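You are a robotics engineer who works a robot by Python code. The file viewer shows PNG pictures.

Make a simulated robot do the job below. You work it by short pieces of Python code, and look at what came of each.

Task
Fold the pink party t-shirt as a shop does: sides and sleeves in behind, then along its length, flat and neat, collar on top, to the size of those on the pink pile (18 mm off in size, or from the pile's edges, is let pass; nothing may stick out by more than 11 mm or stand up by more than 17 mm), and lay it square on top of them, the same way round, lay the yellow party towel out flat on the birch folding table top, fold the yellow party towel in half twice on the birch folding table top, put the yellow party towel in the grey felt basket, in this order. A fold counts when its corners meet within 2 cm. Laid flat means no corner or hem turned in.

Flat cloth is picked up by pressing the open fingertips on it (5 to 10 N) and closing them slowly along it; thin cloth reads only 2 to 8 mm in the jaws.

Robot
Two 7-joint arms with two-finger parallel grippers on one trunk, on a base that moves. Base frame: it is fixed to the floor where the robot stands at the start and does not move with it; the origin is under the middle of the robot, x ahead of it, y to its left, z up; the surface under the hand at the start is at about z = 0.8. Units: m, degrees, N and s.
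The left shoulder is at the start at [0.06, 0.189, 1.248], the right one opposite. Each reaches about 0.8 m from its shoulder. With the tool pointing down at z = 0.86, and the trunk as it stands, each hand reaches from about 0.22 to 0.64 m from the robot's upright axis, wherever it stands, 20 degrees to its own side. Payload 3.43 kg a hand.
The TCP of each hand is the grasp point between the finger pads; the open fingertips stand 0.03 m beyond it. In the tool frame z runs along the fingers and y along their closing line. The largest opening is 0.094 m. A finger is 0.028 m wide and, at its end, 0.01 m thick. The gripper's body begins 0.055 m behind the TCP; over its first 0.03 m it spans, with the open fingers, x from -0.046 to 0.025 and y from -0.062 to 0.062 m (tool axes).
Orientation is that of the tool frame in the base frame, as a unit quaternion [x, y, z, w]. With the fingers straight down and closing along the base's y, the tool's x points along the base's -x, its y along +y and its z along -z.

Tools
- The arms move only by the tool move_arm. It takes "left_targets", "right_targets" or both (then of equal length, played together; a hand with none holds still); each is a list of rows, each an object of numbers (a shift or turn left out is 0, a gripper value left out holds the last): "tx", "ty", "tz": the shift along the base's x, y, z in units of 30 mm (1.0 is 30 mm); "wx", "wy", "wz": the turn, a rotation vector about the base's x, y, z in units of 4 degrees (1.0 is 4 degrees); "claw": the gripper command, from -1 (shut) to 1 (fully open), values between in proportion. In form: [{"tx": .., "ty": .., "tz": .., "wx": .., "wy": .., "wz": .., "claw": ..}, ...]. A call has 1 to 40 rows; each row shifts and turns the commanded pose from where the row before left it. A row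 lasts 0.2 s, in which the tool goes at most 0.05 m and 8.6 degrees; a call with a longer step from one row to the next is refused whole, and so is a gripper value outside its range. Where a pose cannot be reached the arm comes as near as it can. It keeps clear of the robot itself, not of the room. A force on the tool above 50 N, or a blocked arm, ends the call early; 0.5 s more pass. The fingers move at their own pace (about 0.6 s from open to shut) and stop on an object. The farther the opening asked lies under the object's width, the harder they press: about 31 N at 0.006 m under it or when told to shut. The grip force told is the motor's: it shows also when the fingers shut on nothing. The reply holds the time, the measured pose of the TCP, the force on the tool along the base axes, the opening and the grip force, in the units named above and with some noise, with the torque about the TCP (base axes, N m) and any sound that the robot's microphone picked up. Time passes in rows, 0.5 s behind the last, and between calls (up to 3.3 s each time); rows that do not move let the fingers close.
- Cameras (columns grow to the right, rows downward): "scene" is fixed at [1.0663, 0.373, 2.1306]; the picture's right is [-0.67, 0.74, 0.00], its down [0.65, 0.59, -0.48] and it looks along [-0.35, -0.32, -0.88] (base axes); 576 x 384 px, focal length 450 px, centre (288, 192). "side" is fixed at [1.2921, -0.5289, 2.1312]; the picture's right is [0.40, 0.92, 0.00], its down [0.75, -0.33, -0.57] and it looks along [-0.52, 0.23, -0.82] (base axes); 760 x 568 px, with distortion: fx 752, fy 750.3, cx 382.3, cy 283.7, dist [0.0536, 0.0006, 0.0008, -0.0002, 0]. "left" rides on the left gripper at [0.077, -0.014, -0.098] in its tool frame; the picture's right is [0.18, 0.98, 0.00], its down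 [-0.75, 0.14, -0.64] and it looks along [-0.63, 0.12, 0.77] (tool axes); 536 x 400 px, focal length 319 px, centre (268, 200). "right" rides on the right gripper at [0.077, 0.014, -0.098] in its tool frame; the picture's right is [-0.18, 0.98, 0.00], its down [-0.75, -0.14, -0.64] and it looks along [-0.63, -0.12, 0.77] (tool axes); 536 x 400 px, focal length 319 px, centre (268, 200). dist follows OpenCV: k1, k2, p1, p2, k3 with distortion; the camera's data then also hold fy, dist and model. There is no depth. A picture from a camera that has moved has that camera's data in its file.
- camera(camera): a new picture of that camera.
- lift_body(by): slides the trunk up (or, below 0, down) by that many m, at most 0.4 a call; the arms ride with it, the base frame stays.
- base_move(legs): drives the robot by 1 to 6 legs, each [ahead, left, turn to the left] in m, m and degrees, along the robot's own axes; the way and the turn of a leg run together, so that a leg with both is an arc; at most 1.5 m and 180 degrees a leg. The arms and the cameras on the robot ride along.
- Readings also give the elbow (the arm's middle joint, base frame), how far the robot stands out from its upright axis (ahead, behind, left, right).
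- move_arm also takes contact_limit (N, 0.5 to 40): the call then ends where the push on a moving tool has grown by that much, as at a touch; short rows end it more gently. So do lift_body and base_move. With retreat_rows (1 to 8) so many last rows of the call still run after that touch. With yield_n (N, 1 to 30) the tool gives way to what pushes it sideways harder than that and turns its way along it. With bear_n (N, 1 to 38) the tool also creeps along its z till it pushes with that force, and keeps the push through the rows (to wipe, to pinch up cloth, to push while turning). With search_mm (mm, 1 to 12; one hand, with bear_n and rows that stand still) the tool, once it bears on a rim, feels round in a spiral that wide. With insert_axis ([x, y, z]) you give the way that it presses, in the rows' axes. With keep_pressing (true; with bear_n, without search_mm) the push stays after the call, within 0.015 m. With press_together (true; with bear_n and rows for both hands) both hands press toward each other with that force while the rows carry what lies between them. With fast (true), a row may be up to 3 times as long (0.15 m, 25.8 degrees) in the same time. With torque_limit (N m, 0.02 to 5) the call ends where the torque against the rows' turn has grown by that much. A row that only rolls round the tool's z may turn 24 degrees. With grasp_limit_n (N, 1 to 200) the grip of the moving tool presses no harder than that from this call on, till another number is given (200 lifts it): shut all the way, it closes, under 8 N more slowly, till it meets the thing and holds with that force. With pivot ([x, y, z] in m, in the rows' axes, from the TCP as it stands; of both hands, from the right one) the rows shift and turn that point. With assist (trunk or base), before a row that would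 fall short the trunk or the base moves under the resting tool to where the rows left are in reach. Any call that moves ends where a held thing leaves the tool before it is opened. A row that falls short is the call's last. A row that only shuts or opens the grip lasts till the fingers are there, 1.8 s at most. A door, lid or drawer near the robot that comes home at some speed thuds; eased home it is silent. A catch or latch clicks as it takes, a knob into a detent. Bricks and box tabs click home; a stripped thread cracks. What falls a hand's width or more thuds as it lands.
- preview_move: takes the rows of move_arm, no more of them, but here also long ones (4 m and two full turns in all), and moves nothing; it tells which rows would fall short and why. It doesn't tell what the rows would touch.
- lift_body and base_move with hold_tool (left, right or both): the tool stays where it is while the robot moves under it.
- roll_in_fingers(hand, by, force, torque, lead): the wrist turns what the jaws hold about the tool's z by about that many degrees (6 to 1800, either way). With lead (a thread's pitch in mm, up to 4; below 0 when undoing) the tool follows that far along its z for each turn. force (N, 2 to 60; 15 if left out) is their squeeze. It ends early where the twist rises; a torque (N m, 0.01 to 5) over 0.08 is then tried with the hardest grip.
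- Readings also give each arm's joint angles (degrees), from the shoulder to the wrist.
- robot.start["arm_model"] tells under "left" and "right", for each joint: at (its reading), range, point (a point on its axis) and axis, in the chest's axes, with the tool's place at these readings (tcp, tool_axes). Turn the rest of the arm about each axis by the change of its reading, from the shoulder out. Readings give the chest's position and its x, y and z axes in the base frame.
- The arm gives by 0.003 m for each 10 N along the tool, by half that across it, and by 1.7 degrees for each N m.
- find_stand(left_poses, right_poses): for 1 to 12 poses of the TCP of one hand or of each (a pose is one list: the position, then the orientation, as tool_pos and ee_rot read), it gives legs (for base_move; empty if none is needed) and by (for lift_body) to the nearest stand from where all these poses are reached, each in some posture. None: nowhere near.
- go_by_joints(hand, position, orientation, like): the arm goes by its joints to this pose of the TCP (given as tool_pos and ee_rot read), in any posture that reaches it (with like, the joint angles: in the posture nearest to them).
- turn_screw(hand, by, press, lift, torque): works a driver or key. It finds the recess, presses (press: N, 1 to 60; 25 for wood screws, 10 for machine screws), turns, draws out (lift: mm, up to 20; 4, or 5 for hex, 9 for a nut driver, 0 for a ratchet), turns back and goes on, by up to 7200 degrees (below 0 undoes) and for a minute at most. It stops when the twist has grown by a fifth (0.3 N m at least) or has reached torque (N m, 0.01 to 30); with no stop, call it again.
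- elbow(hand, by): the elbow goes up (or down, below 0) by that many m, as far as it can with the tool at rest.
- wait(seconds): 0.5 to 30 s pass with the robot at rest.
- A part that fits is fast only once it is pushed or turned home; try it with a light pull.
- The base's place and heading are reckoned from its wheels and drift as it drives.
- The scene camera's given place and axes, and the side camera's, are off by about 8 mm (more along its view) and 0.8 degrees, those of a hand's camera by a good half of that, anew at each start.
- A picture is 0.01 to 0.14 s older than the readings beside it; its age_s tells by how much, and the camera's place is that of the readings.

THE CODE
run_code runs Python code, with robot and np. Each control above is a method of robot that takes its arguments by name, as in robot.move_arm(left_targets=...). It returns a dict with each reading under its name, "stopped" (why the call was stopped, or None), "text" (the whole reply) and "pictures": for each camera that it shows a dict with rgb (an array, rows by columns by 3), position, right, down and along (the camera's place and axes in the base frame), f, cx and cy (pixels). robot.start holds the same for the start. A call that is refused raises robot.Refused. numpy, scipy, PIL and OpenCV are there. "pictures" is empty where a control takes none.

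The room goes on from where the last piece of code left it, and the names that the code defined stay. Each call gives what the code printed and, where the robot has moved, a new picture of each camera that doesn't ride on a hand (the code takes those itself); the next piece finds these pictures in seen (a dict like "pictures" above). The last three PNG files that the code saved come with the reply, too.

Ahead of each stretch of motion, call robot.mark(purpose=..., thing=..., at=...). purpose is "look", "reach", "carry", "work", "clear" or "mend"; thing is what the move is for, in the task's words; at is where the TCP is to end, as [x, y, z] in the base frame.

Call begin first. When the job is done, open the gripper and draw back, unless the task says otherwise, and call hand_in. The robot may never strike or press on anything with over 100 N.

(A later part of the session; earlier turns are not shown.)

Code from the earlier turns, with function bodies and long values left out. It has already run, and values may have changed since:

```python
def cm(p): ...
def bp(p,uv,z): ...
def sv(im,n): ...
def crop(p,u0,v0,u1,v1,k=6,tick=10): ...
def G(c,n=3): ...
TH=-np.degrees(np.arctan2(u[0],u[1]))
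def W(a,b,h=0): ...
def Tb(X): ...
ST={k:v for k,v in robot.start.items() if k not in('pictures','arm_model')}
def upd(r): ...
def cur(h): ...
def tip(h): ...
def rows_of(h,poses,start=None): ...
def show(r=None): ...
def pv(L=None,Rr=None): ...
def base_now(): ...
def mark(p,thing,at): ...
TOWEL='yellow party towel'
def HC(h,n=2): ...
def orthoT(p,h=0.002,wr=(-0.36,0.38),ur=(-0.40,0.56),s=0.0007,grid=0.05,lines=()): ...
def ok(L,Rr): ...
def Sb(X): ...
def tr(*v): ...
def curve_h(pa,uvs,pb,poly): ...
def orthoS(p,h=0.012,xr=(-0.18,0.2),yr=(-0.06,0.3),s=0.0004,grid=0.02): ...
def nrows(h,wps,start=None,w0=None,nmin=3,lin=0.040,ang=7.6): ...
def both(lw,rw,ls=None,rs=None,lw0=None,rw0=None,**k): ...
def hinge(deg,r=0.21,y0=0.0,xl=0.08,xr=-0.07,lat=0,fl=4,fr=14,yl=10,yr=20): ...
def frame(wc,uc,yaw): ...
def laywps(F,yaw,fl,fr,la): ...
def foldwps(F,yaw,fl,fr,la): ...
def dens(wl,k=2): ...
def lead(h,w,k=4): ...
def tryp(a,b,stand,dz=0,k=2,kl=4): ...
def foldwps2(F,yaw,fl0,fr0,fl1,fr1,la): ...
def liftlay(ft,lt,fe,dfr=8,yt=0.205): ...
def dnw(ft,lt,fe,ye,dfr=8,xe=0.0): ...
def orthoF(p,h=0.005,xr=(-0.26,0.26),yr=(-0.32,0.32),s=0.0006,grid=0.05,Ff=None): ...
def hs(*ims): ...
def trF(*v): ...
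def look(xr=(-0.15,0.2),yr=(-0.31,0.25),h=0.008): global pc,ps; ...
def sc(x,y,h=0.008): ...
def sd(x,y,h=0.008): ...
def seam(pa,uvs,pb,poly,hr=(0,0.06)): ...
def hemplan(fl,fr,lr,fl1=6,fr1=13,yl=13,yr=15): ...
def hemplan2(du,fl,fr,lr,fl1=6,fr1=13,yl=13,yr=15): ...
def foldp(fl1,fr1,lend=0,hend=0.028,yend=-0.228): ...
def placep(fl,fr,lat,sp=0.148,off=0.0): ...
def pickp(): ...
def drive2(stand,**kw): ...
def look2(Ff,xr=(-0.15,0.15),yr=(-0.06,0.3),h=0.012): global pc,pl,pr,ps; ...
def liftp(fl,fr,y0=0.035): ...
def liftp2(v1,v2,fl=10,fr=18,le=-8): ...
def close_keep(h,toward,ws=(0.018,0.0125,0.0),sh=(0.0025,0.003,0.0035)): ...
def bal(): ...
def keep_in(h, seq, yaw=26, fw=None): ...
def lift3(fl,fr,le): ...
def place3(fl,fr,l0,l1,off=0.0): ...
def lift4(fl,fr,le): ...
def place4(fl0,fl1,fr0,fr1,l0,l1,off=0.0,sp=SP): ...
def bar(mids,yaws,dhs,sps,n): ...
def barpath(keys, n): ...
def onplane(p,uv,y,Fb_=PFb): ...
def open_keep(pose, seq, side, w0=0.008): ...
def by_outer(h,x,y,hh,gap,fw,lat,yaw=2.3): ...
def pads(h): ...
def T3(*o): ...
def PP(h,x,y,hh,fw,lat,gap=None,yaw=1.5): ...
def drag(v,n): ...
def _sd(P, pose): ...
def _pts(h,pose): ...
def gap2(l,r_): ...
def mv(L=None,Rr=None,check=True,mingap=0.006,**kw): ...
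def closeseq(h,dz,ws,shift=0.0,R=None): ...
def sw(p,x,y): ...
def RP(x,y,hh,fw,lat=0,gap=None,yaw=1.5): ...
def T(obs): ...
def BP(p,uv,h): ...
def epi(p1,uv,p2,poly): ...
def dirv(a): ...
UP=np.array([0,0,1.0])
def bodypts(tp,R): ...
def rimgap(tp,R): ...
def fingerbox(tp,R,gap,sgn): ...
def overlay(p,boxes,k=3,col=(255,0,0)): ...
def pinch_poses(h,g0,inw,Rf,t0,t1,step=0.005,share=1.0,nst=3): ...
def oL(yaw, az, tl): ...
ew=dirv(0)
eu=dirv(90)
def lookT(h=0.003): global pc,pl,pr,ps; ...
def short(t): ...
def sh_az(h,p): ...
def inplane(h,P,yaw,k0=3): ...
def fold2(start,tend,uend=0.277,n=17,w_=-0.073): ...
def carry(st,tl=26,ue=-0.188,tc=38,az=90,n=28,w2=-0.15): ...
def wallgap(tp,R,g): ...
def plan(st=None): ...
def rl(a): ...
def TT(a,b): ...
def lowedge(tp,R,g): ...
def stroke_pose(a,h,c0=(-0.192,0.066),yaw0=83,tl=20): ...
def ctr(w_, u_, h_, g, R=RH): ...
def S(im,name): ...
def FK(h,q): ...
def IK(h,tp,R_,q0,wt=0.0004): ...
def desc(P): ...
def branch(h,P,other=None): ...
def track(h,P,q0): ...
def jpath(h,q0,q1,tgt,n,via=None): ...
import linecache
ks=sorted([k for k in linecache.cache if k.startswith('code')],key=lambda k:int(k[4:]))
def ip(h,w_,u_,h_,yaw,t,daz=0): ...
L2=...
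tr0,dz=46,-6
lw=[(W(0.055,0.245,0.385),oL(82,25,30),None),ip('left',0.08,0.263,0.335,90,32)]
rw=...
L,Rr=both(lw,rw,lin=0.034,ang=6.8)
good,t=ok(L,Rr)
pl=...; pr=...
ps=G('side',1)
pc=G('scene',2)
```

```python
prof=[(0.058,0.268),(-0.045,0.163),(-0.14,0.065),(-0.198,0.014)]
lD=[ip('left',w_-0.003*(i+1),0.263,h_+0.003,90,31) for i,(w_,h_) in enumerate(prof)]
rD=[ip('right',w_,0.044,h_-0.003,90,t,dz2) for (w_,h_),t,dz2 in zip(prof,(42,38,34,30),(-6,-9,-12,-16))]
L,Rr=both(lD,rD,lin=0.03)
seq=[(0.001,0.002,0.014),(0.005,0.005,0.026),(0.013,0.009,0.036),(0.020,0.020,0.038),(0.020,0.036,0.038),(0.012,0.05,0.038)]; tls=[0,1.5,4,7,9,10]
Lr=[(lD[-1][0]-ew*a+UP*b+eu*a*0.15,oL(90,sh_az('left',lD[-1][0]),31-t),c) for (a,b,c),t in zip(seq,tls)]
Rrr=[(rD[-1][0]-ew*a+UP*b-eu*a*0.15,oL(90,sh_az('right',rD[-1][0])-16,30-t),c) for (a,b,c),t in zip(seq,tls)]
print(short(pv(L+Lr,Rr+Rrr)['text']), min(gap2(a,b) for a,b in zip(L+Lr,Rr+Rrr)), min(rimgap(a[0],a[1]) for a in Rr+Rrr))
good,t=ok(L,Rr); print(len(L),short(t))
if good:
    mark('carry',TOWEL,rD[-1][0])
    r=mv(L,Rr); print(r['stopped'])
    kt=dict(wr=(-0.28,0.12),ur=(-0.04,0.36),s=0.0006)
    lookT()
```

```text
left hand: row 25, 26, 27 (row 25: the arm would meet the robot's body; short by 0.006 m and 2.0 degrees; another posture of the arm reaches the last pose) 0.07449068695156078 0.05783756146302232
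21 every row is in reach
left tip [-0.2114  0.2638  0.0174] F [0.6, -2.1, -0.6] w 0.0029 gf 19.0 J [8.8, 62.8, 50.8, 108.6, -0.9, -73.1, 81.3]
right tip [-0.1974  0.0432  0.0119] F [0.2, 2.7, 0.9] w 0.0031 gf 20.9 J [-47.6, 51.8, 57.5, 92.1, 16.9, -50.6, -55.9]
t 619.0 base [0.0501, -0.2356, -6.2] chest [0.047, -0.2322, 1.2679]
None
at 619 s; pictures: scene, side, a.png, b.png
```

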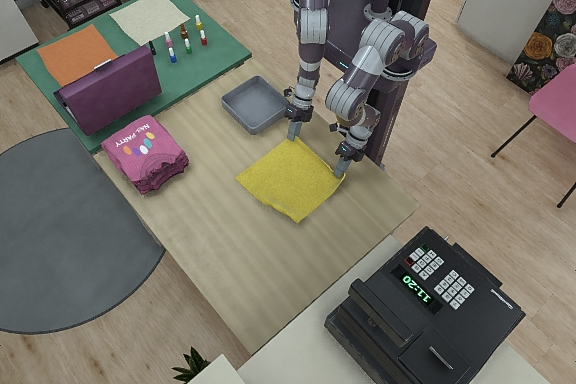

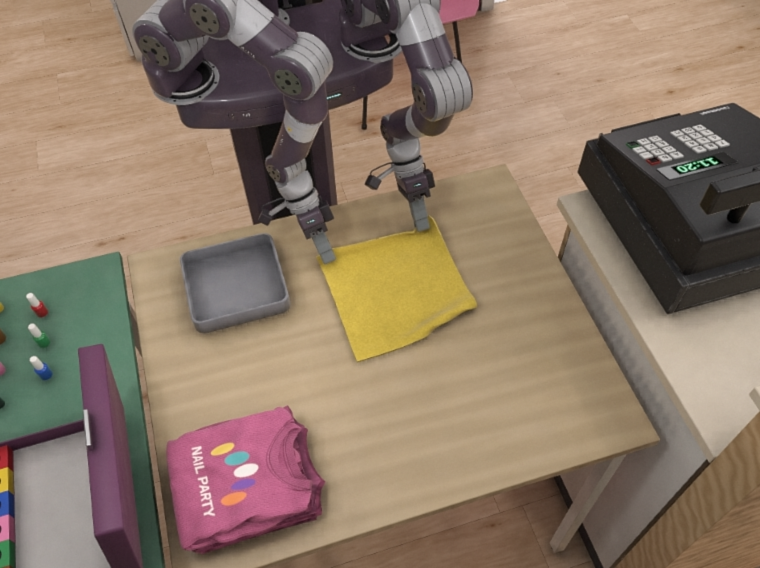

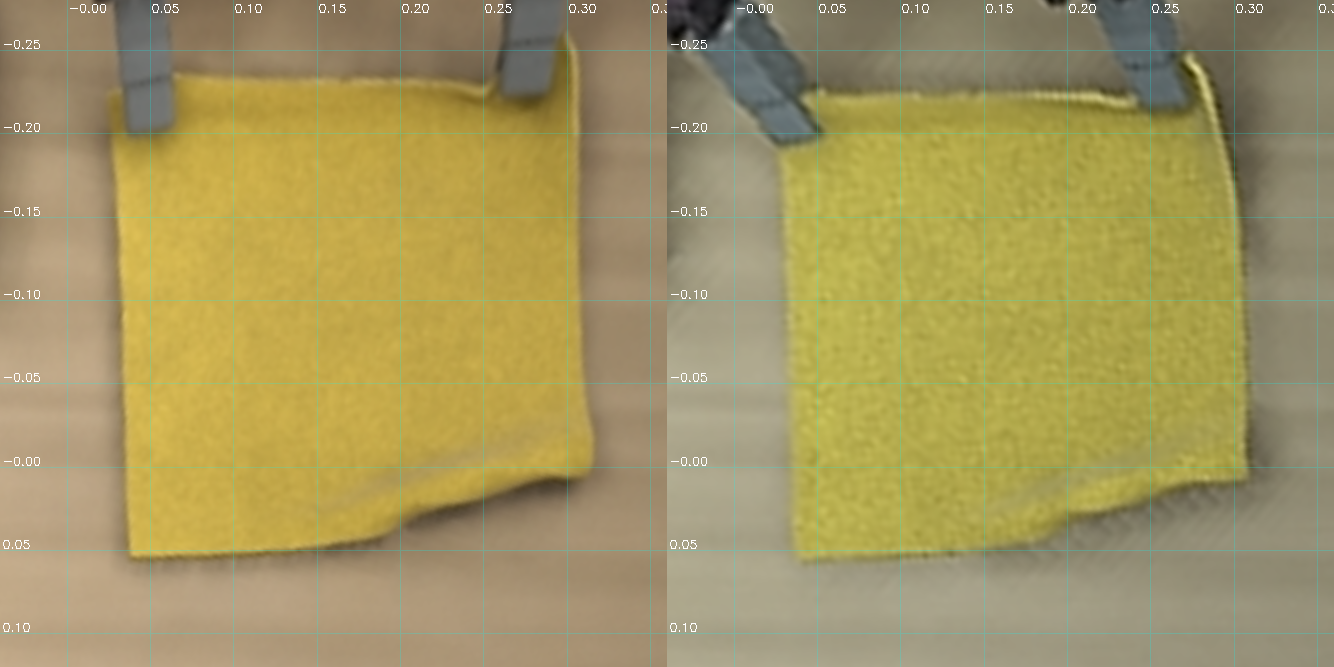

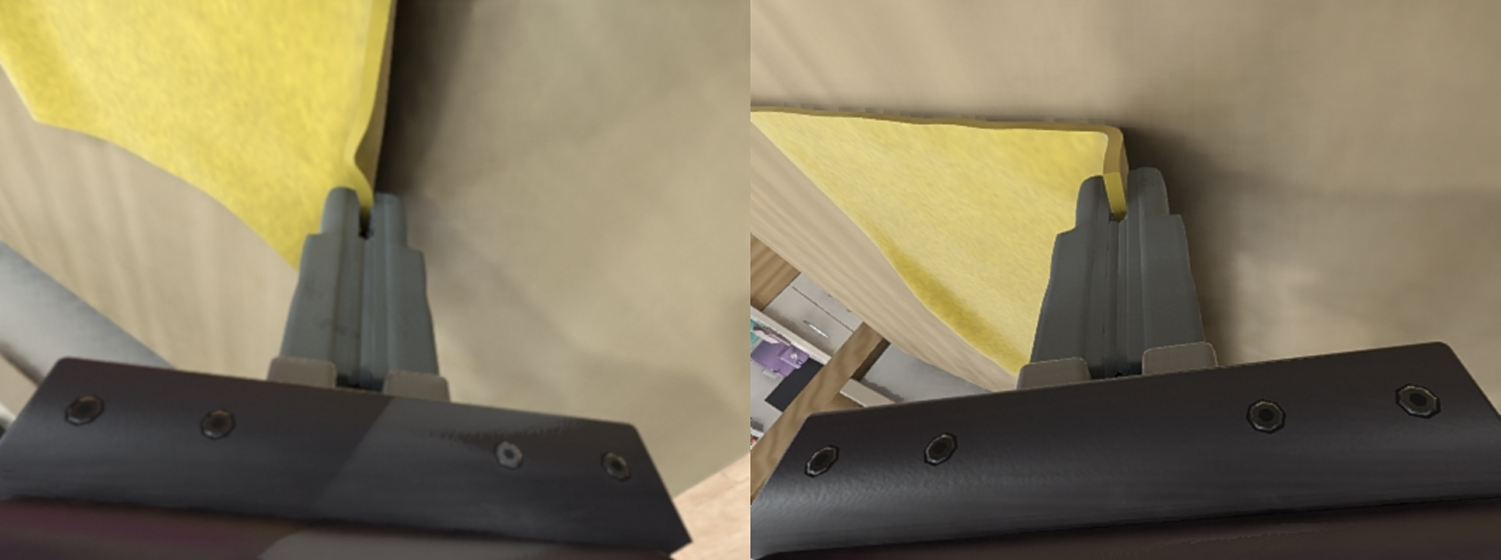

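```python
print(ST['stands out'])
for uv in [(364,128),(465,104),(428,36)]: print(Tb(bp(ps,uv,0.0)[0]))
for uv in [(492,157),(560,206)]: print(Tb(bp(pc,uv,0.0)[0]))
print(Tb(bp(pc,(528,103),0.45)[0]),Tb(bp(pc,(575,148),0.45)[0]),Tb(bp(ps,(470,12),0.45)[0]),Tb(bp(ps,(410,28),0.45)[0]))
b,hd=base_now(); print(Tb(b),hd-TH)
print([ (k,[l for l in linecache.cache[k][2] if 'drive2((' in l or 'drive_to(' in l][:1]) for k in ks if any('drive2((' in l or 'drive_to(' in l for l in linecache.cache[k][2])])
```

```text
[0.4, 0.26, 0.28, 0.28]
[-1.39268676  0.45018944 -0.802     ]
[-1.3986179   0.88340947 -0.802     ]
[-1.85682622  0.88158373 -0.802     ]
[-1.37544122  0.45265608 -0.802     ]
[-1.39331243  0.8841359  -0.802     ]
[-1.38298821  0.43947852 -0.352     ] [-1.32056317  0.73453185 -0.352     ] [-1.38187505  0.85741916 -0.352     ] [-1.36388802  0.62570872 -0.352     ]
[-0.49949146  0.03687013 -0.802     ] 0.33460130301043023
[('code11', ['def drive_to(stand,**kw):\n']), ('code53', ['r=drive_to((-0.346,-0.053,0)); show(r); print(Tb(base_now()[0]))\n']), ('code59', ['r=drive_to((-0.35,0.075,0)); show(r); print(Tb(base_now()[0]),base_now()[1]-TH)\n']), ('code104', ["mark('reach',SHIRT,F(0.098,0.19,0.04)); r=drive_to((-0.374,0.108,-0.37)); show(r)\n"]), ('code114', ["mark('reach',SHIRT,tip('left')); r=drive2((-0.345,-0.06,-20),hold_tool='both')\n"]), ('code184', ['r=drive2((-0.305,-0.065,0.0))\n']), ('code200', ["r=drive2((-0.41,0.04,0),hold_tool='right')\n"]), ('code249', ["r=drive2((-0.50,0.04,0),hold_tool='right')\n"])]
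at 619 s; pictures: none, as the robot has not moved
```

```python
mark('mend',TOWEL,tip('right')-ew*0.075)
r=upd(robot.base_move(legs=[[-0.075,0.0,0.0]])); show(r); print(r['stopped'])
kt=dict(wr=(-0.35,0.05),ur=(-0.04,0.36),s=0.0006)
lookT()
```

```text
left tip [-0.2852  0.2635  0.0173] F [0.7, -1.9, -0.5] w 0.0029 gf 18.6 J [8.1, 62.8, 50.9, 108.5, -0.2, -73.2, 81.9]
right tip [-0.2717  0.043   0.0112] F [0.2, 3.1, 1.0] w 0.0031 gf 20.7 J [-47.3, 51.7, 57.4, 92.2, 16.4, -50.2, -55.7]
t 620.7 base [-0.0266, -0.2237, -6.0] chest [-0.0263, -0.2244, 1.2677]
None
at 621 s; pictures: scene, side, a.png, b.png
```

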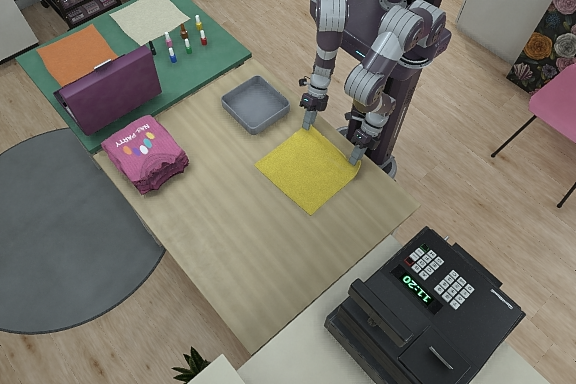

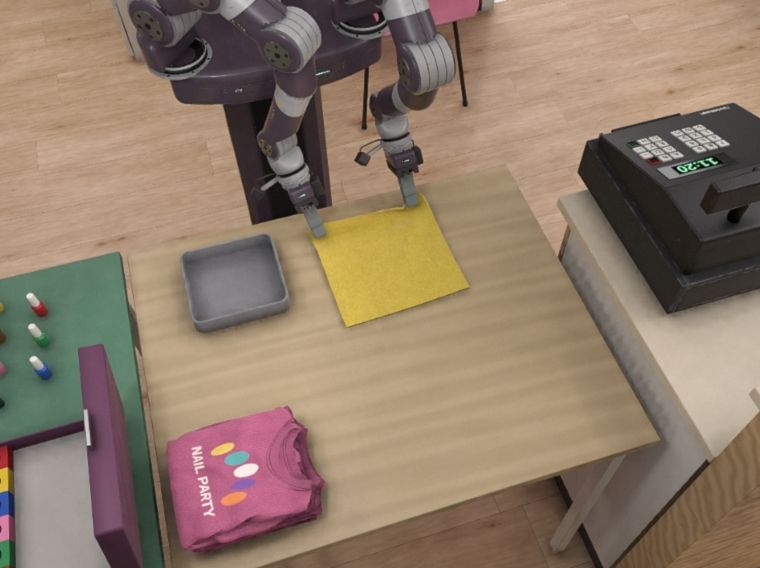

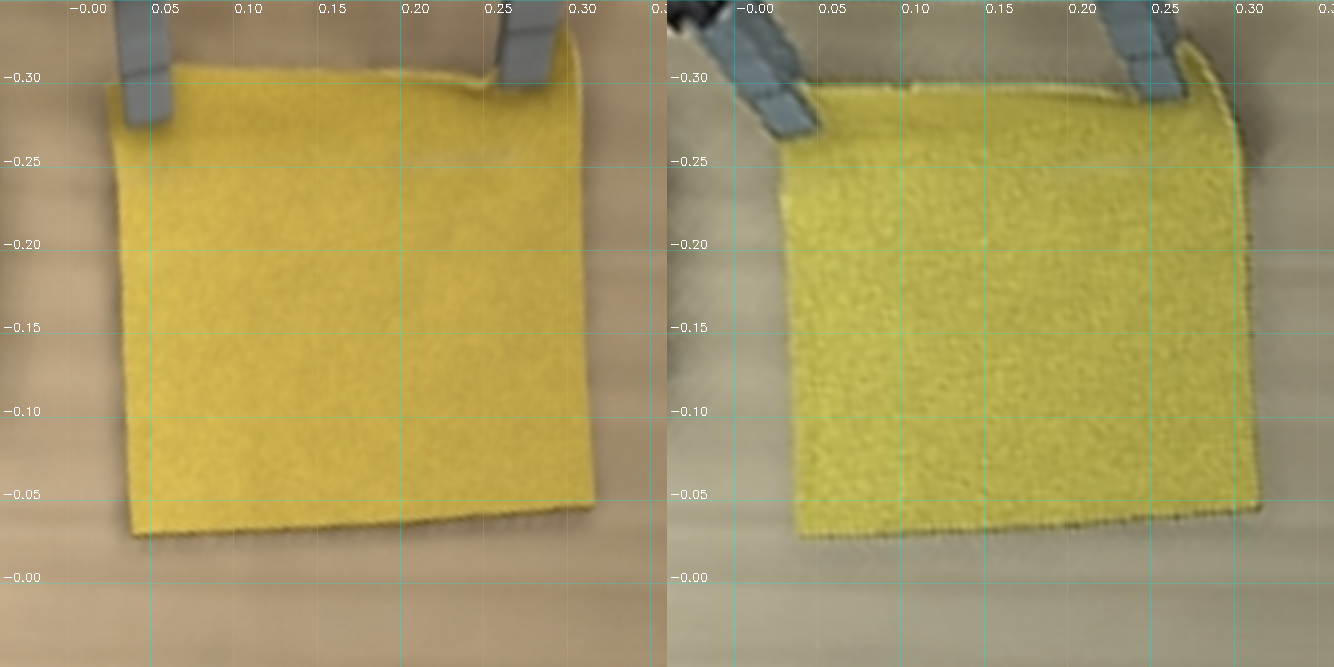

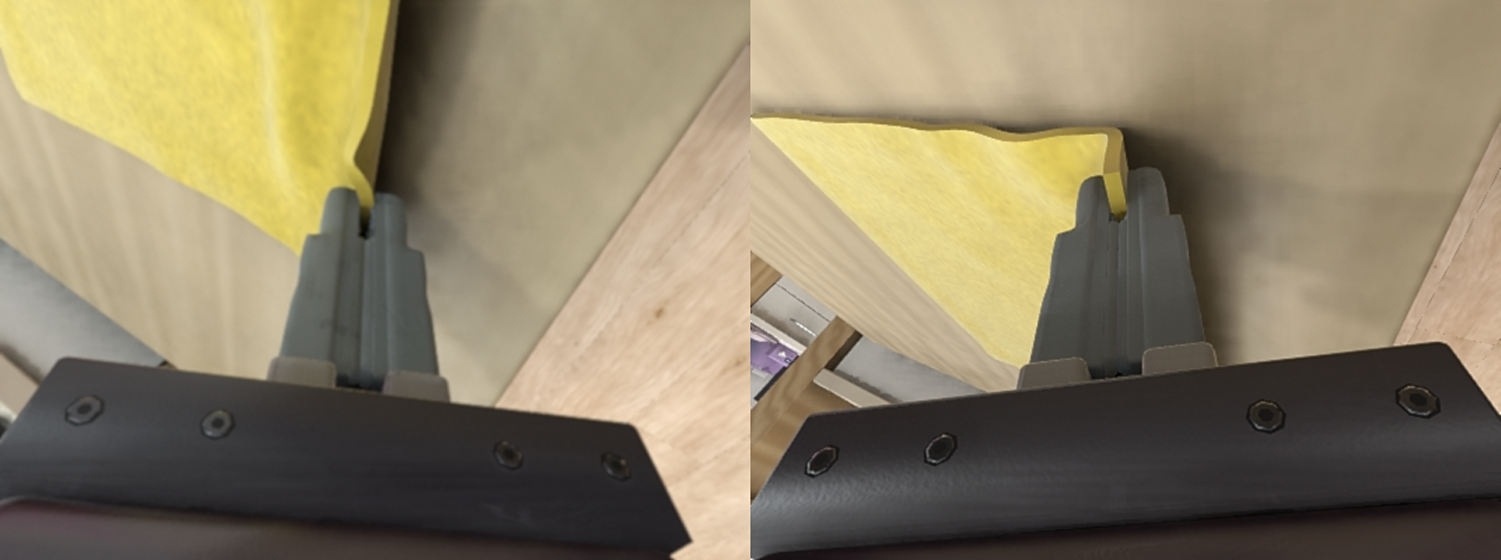

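```python
pL,pR=tip('left'),tip('right')
seq=[(0.001,0.002,0.014),(0.005,0.005,0.026),(0.012,0.009,0.036),(0.018,0.020,0.038),(0.018,0.036,0.038),(0.010,0.05,0.038)]
for tls in ([1,3,7,12,16,19],[2,5,10,15,19,22]):
    L=[(pL-ew*a+UP*b+eu*a*0.1,oL(90,sh_az('left',pL),31-t),c) for (a,b,c),t in zip(seq,tls)]
    Rr=[(pR-ew*a+UP*b-eu*a*0.15,oL(90,sh_az('right',pR)-16+k*2,30-t*0.8),c) for k,((a,b,c),t) in enumerate(zip(seq,tls))]
    good,t=ok(L,Rr); print(short(t))
    if good: break
if good:
    mark('clear',TOWEL,Rr[-1][0])
    r=mv(L,Rr); print(r['stopped'])
    lookT()
```

```text
every row is in reach
left tip [-0.2954  0.264   0.0675] F [0.6, 0.8, -0.9] w 0.0386 gf 0.1 J [8.8, 47.0, 38.6, 123.1, -0.5, -41.1, 81.1]
right tip [-0.2815  0.0427  0.0609] F [0.4, 0.9, 0.6] w 0.0386 gf 0.0 J [-40.8, 38.5, 49.7, 102.9, 5.2, -26.3, -53.5]
t 623.5 base [-0.0264, -0.2237, -6.0] chest [-0.0265, -0.2243, 1.2678]
None
at 623 s; pictures: scene, side, a.png, b.png
```

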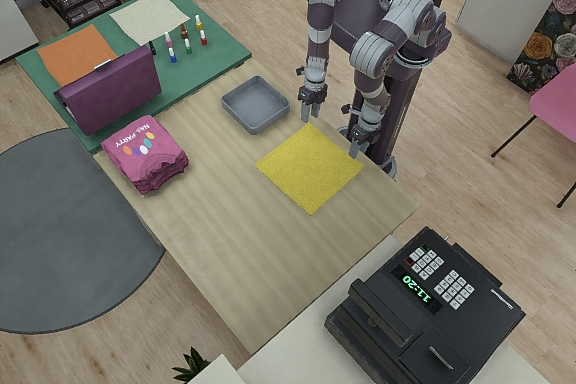

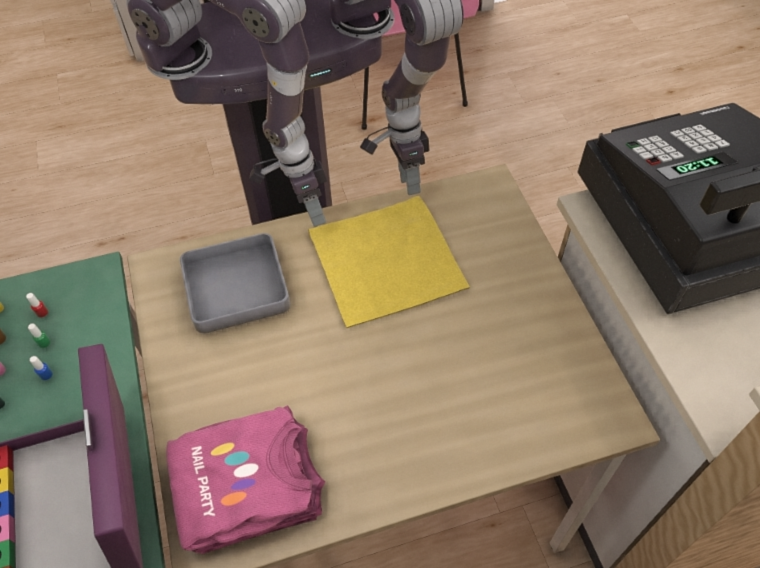

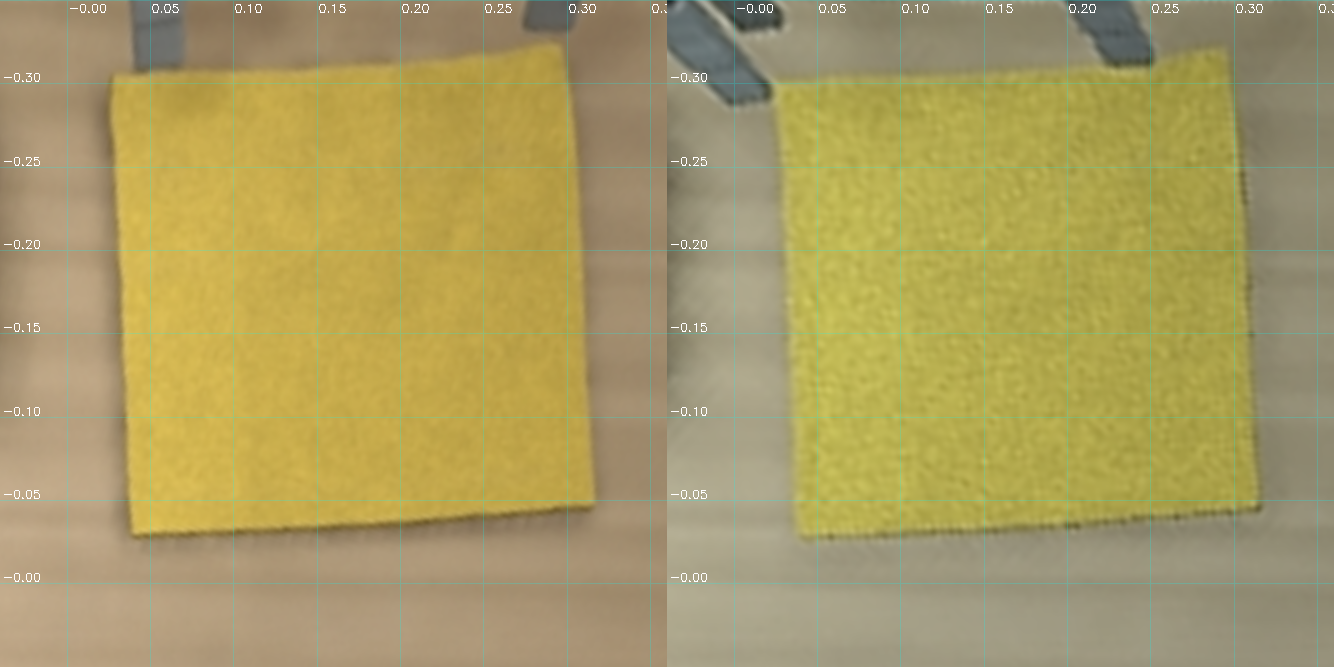

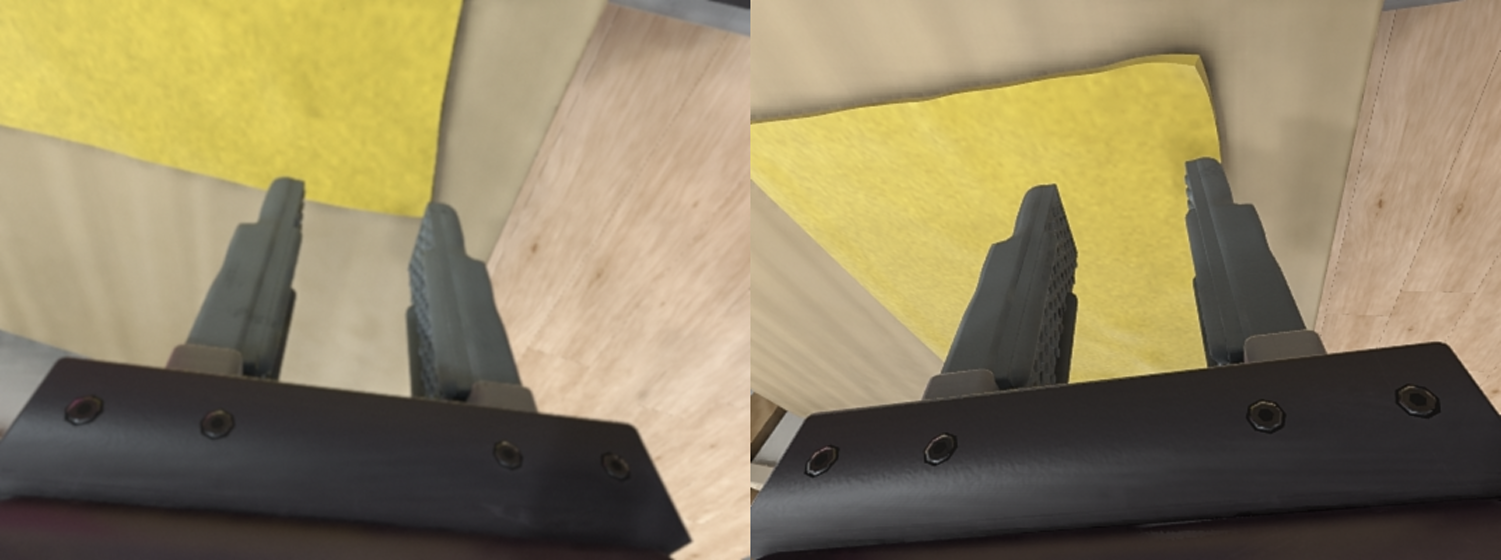

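```python
print('nearR',BP(pr,((1195-750)/1.4-1,63/1.4-1),0.005),'nearL',BP(pl,(428/1.4-5,217/1.4+7),0.006))
sv(hs(crop(ps,300,185,480,335,4),crop(pc,245,115,375,220,6)),'a.png')
for nm,a,b in [('nR',(309.5,229.5),(310.5,124)),('nL',(418,195.5),(364,167.5)),('fR',(346,326),(255.5,166.5)),('fL',(469,287),(311,214.5))]:
    print(nm,BP(ps,a,0.003),BP(pc,b,0.003))
cR=np.array([-0.029,0.039]); cL=np.array([-0.046,0.315]); th=3.4
tw=dirv(th); tu=dirv(th+90)
gR=W(*cR,0)-tw*0.008+tu*0.019; gL=W(*cL,0)-tw*0.008-tu*0.019
for tR in (4.5,3):
    lw=[ip('left',-0.24,0.275,0.075,92,6)[:2]+(0.034,),ip('left',-0.17,0.285,0.068,93,0)[:2]+(0.034,),(gL+UP*0.045-ew*0.04,oL(93,188,2),0.034),(gL+UP*0.027,oL(93,186,5),0.034)]
    rw=[ip('right',-0.2,0.048,0.07,92,6)[:2]+(0.034,),(gR+UP*0.045-ew*0.04,oL(93,205,3),0.034),(gR+UP*0.022,oL(93,185,tR),0.034)]
    L,Rr=both(lw,rw,lin=0.034)
    print(len(L),short(ok(L+[(gL+UP*0.002,oL(93,183,5),None),(gL-ew*0.012,oL(93,183,10),None)],Rr+[(gR-UP*0.003,oL(93,183,tR),None),(gR-ew*0.012-UP*0.003,oL(93,183,tR+3),None)])[1]))
```

```text
nearR [-0.3011  0.0227  0.005 ] nearL [-0.3154  0.2943  0.006 ]
nR [-0.3034  0.029   0.003 ] [-0.2999  0.0354  0.003 ]
nL [-0.325   0.2943  0.003 ] [-0.3134  0.2988  0.003 ]
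fR [-0.0328  0.0389  0.003 ] [-0.0283  0.047   0.003 ]
fL [-0.0475  0.3149  0.003 ] [-0.049   0.3126  0.003 ]
11 every row is in reach
11 every row is in reach
at 623 s; pictures: scene, side, a.png
```

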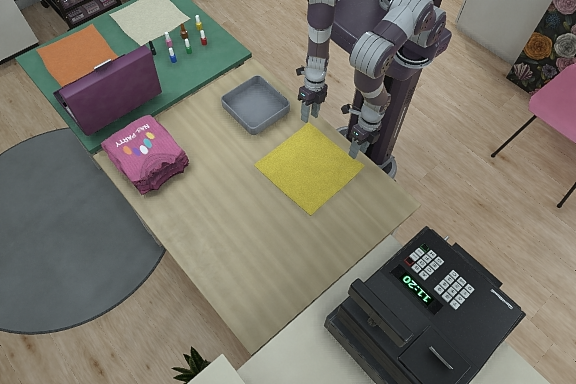

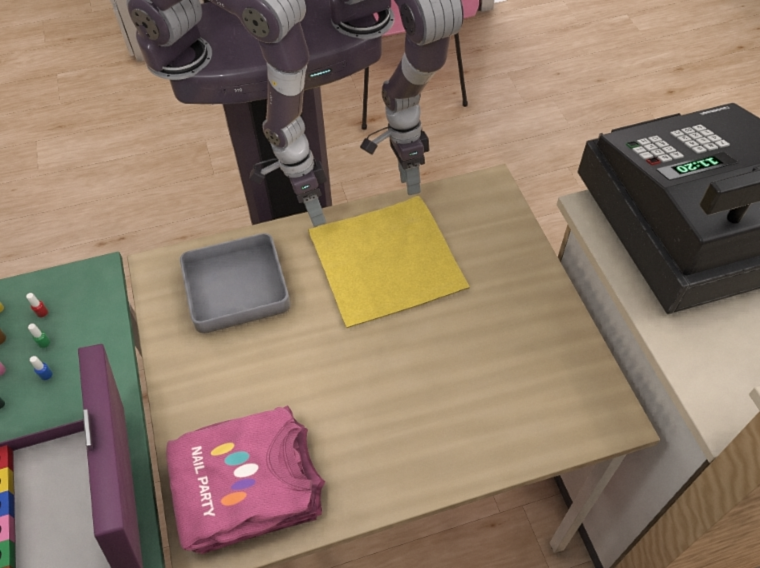

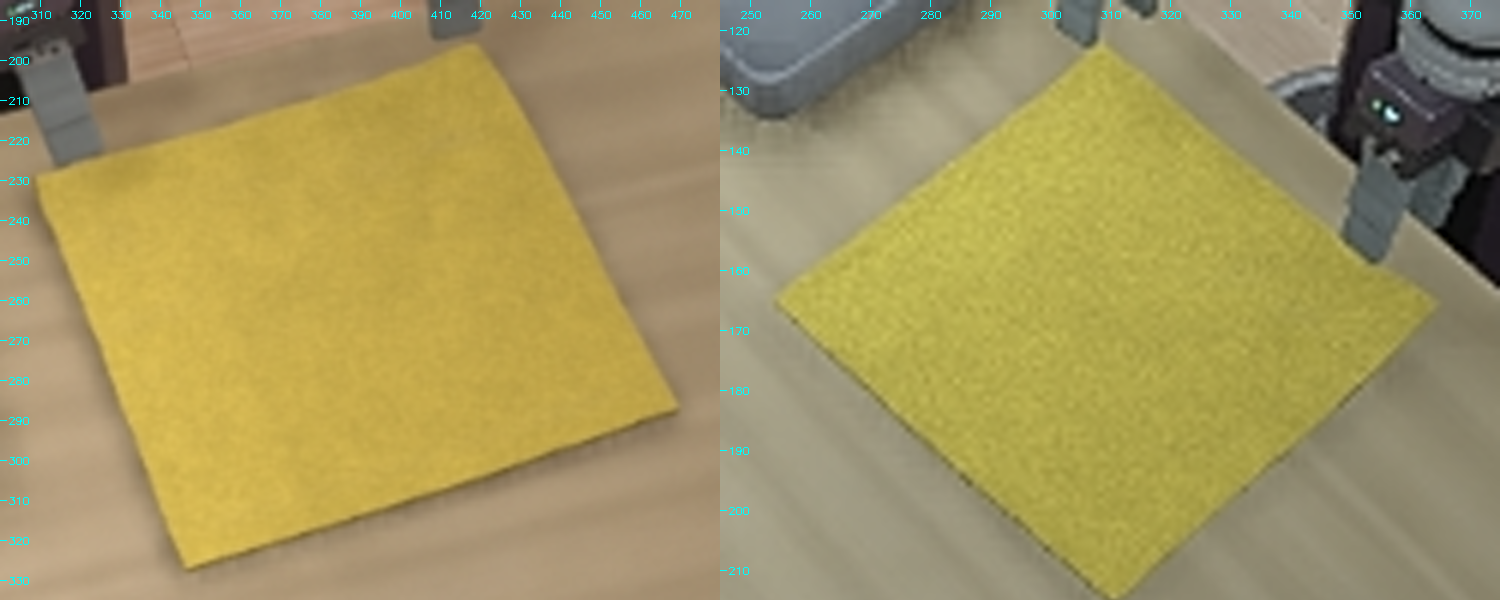

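```python
tR=4.5
rw=[ip('right',-0.2,0.048,0.07,92,6)[:2]+(0.034,),(gR+UP*0.045-ew*0.04,oL(93,205,3),0.034),(gR+UP*0.022,oL(93,185,tR),0.034)]
L,Rr=both(lw,rw,lin=0.034)
nR0=np.array([-0.3011,0.0235]); nL0=np.array([-0.316,0.2945])
mark('reach',TOWEL,gR)
r=mv(L,Rr); print(r['stopped'])
lookT()
```

```text
left tip [-0.0521  0.2947  0.0267] F [1.2, 0.5, -0.8] w 0.0357 gf 0.1 J [7.3, 86.7, -8.7, 70.3, -0.7, 36.8, 85.7]
right tip [-0.0384  0.0574  0.0219] F [0.2, 1.0, 0.8] w 0.0344 gf 0.0 J [-22.3, 97.9, -13.7, 50.9, 1.9, 49.0, -71.6]
t 627.1 base [-0.0265, -0.2237, -6.0] chest [-0.0244, -0.2243, 1.2677]
None
at 627 s; pictures: scene, side, a.png, b.png
```

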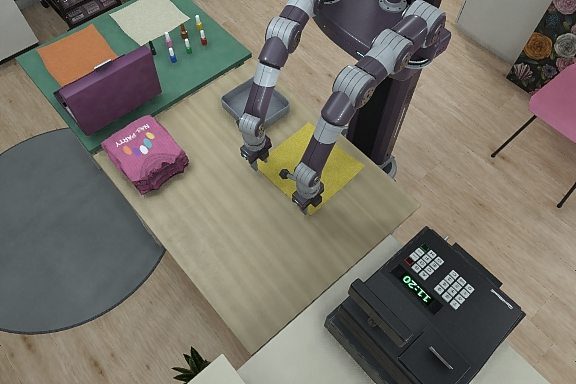

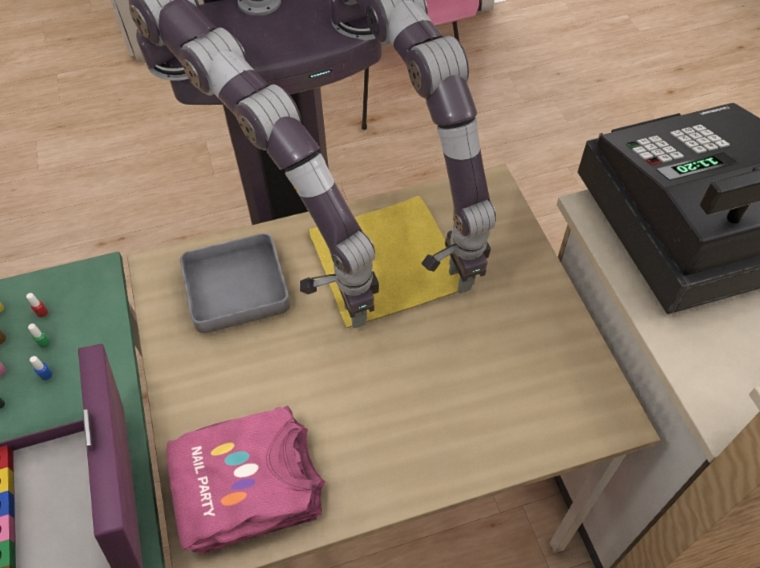

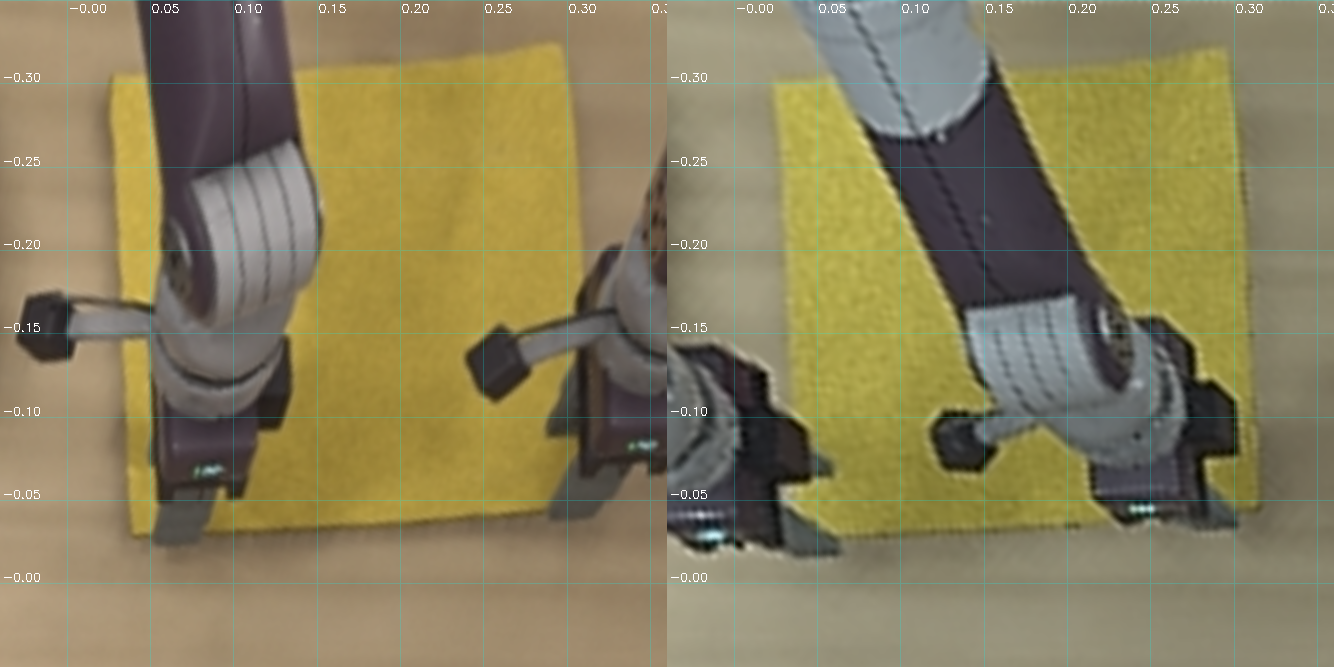

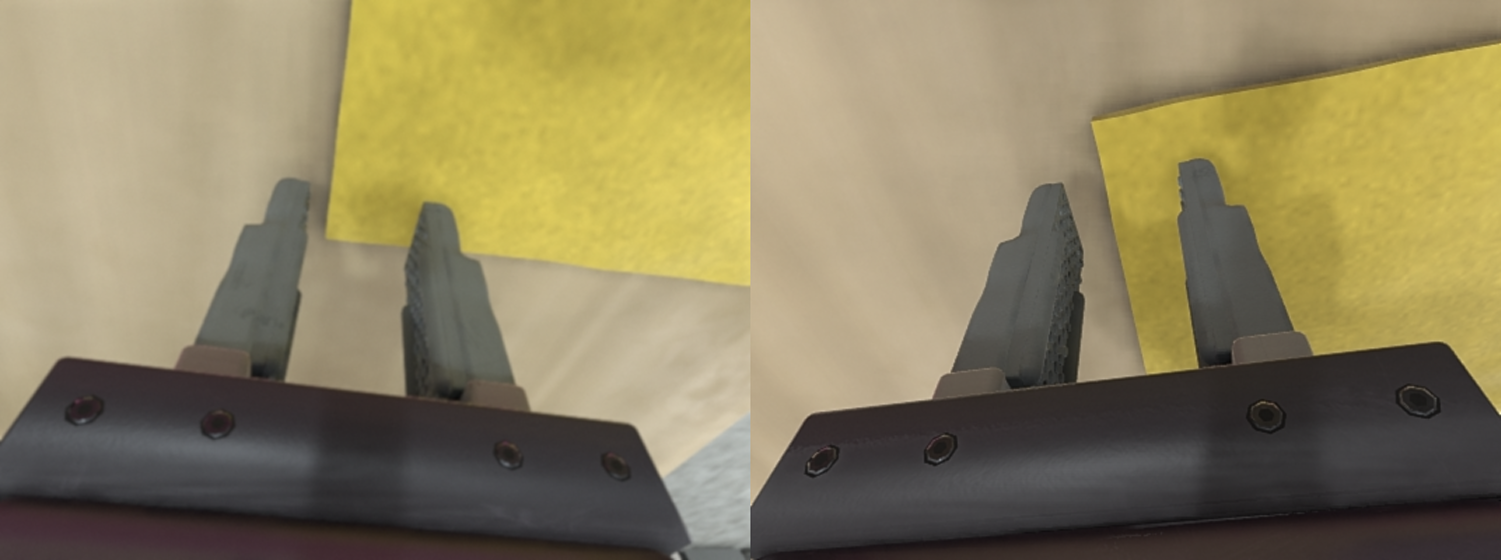

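```python
def LP(x,y,h=0.006): return BP(pl,(x/1.4-5,y/1.4+7),h)
def RPx(x,y,h=0.001): return BP(pr,((x-750)/1.4-1,y/1.4-1),h)
cL=LP(327,238); cR=RPx(1092,122)
print(cL,cR,'L hem',LP(351,5),'L side',LP(745,285),'R hem',RPx(1143,370),'R side',RPx(1495,46))
print(np.linalg.norm(cL[:2]-cR[:2]),np.linalg.norm(cL[:2]-nL0),np.linalg.norm(cR[:2]-nR0),np.linalg.norm(nL0-nR0))
# check of the pixel offsets with the fingers
im1=overlay(pl,[fingerbox(tip('left'),cur('left')[1],ST['left_grip_width'],s) for s in (1,-1)],k=3)[250:750,450:1100]
im2=overlay(pr,[fingerbox(tip('right'),cur('right')[1],ST['right_grip_width'],s) for s in (1,-1)],k=3)[250:750,450:1100]
sv(hs(im1,im2),'a.png')
```

```text
[-0.0412  0.3187  0.006 ] [-0.0326  0.034   0.001 ] L hem [-0.0348  0.2344  0.006 ] L side [-0.2507  0.3112  0.006 ] R hem [-0.0354  0.1635  0.001 ] R side [-0.1625  0.0309  0.001 ]
0.2848298614962974 0.2758635169789583 0.2687052288289158 0.27140930345144765
at 627 s; pictures: a.png
```

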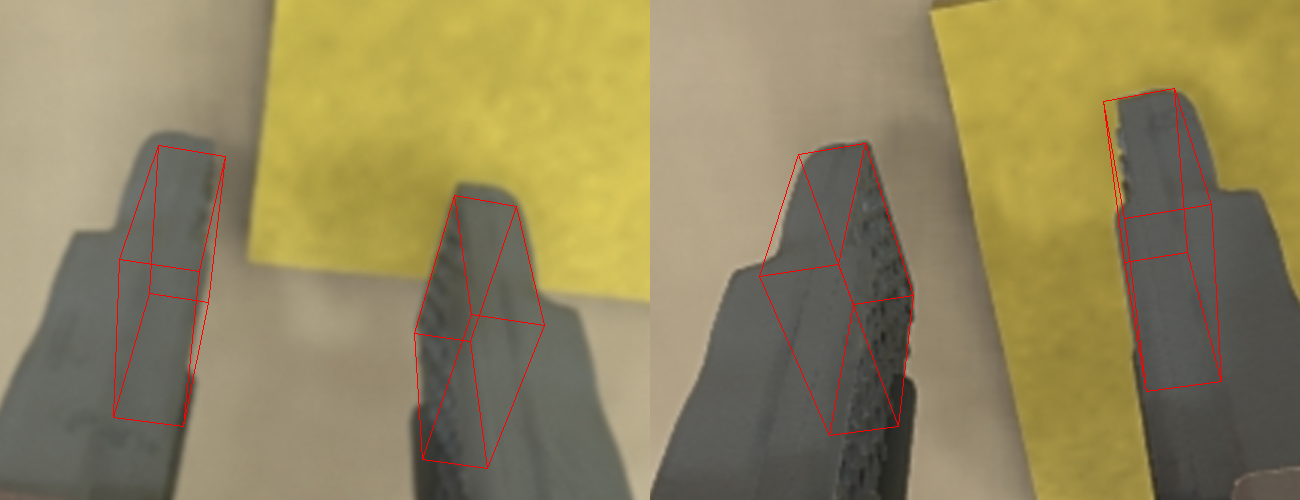

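```python
cL=np.array([-0.044,0.317]); cR=np.array([-0.0326,0.034]); th=2.6
tw=dirv(th); tu=dirv(th+90)
gR=W(*cR,0)-tw*0.008+tu*0.019; gL=W(*cL,0)-tw*0.008-tu*0.019
L,Rr=both([(gL+UP*0.009,oL(93.5,183,5),0.034)],[(gR+UP*0.004,oL(92,182,4.5),0.034)],lin=0.012)
good,t=ok(L,Rr); print(short(t))
if good:
    mark('reach',TOWEL,gR)
    r=mv(L,Rr)
    PL=pinch_poses('left',0.034,-tw,lambda t:oL(93.5,183,t),5,10,share=0.8)
    PR=pinch_poses('right',0.034,-tw,lambda t:oL(92,182,t),4.5,7.5,share=0.8)
    print(short(ok(PL,PR)[1]))
    r=upd(robot.move_arm(left_targets=rows_of('left',PL),right_targets=rows_of('right',PR),bear_n=7)); show(r); print(r['stopped'])
    pr=HC('right',3); pl=HC('left',3); ps=G('side',4)
    sv(hs(crop(pl,150,40,390,240,3),crop(pr,150,40,390,240,3)),'b.png')
    sv(np.array(crop(ps,300,185,490,340,5)),'a.png')
```

```text
every row is in reach
left tip [-0.0517  0.2982  0.0096] F [0.9, 0.6, -0.7] w 0.0357 gf 0.0 J [7.6, 89.7, -8.6, 67.2, -1.1, 36.6, 86.3]
right tip [-0.0416  0.0516  0.0041] F [0.6, 1.5, 0.9] w 0.0344 gf 0.0 J [-21.8, 100.3, -13.1, 48.7, 1.9, 48.3, -71.0]
t 628.9 base [-0.0264, -0.2237, -6.0] chest [-0.0245, -0.2242, 1.2677]
every row is in reach
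left tip [-0.0622  0.2974  0.0048] F [3.4, 0.4, 6.5] w 0.0048 gf 22.7 J [7.7, 92.8, -9.4, 62.3, -1.1, 43.7, 86.2]
right tip [-0.0527  0.0514 -0.0028] F [2.4, 0.8, 6.9] w 0.0048 gf 20.1 J [-21.7, 102.0, -12.9, 46.5, 3.4, 51.1, -72.2]
t 631.0 base [-0.0264, -0.2237, -6.0] chest [-0.0254, -0.2245, 1.2677]
None
at 631 s; pictures: scene, side, b.png, a.png
```

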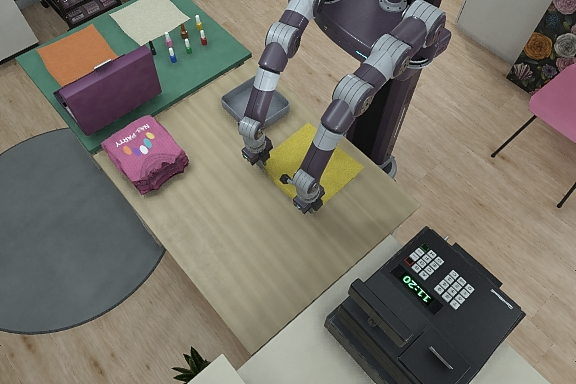

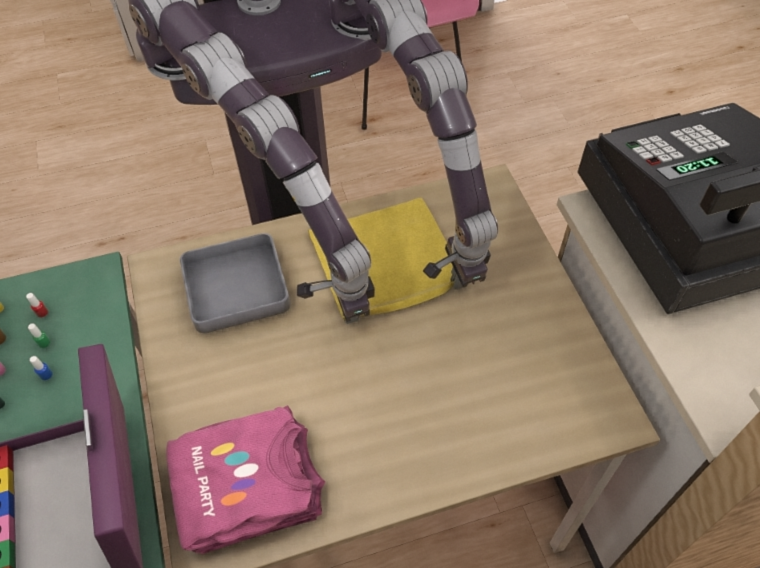

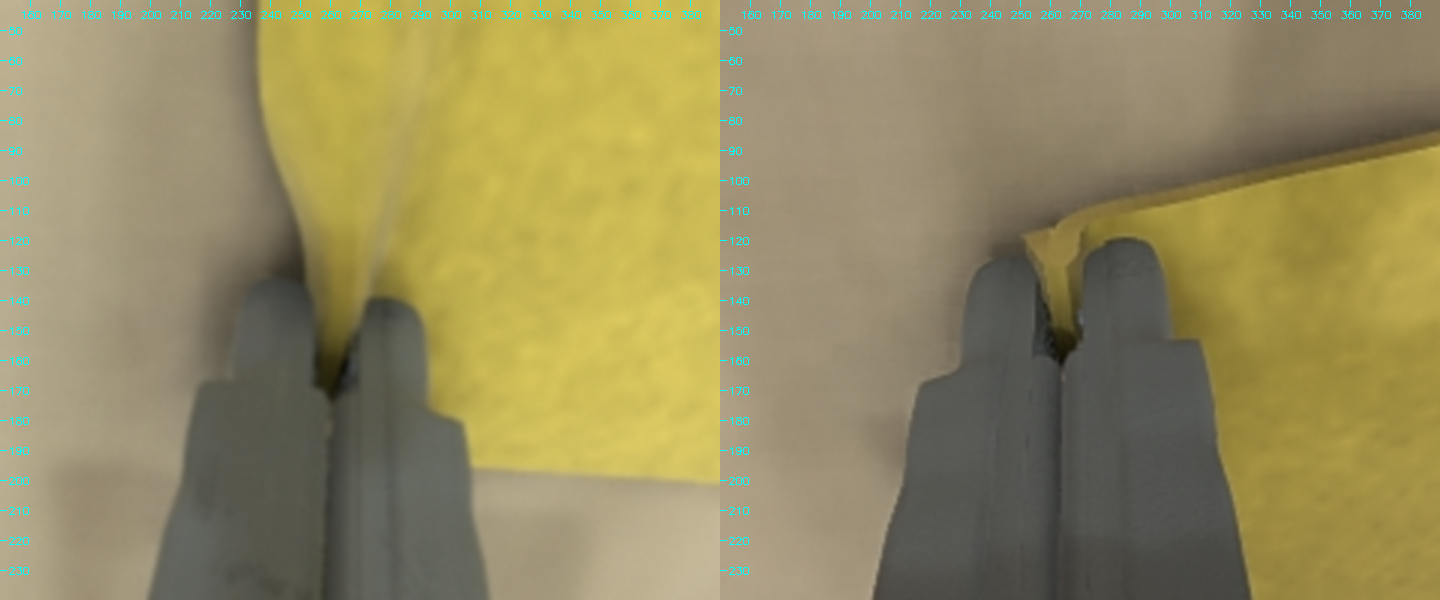

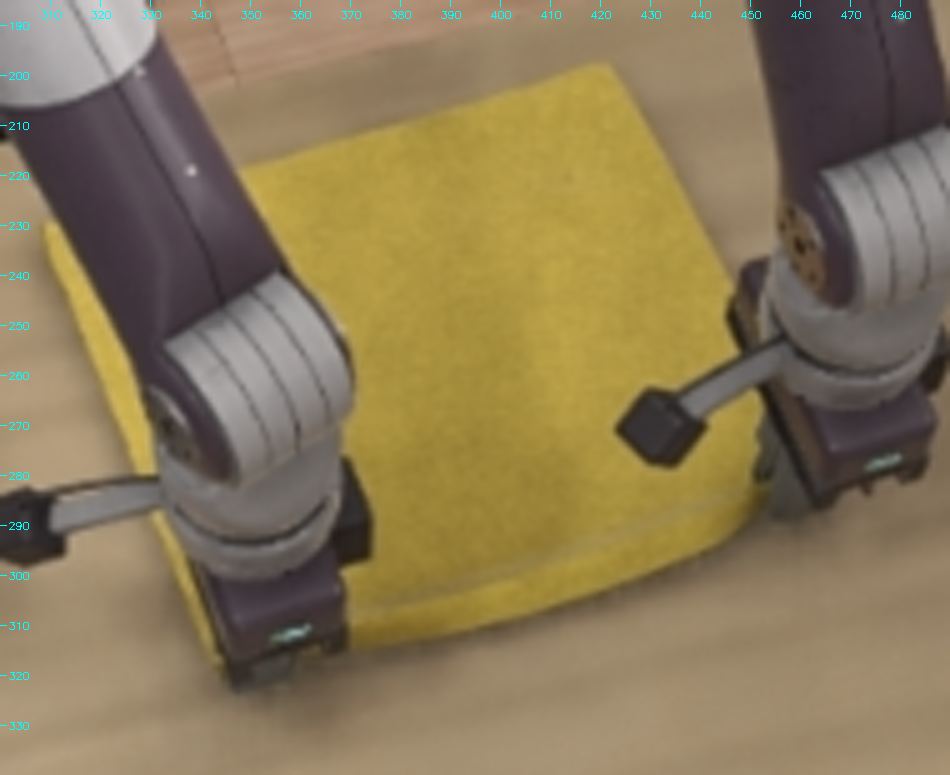

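```python
pc=G('scene',6)
sv(hs(orthoT(ps,0.003,**kt),orthoT(pc,0.003,**kt)),'a.png')
for nm,a in [('nR',(308.5,229.8)),('nL',(421.5,197.3))]: print(nm,BP(ps,a,0.003))
def fold1(eL,eR,tend=19):
    pL,pR=Tb(tip('left')),Tb(tip('right'))
    prof=[(0.057,0.04,-4),(0.25,0.078,0),(0.495,0.088,5),(0.765,0.072,12),(0.945,0.04,17),(1.0,0.017,tend)]
    lw=[];rw=[]
    for s_,h_,t in prof:
        a=pL[:2]+(np.array(eL)-pL[:2])*s_; b=pR[:2]+(np.array(eR)-pR[:2])*s_
        lw.append(ip('left',a[0],a[1],h_+0.003,93.5,t)); rw.append(ip('right',b[0],b[1],h_-0.003,92.5,t))
    L,Rr=both(lw,rw,lin=0.028)
    return inplane('left',L,93.5),inplane('right',Rr,92.5)
L,Rr=fold1((-0.289,0.281),(-0.274,0.0395))
print(len(L),short(ok(L,Rr)[1]),min(gap2(a,b) for a,b in zip(L,Rr)))
```

```text
nR [-0.3032  0.0266  0.003 ]
nL [-0.3173  0.3003  0.003 ]
16 every row is in reach 0.08499816669430829
at 631 s; pictures: scene, side, a.png
```

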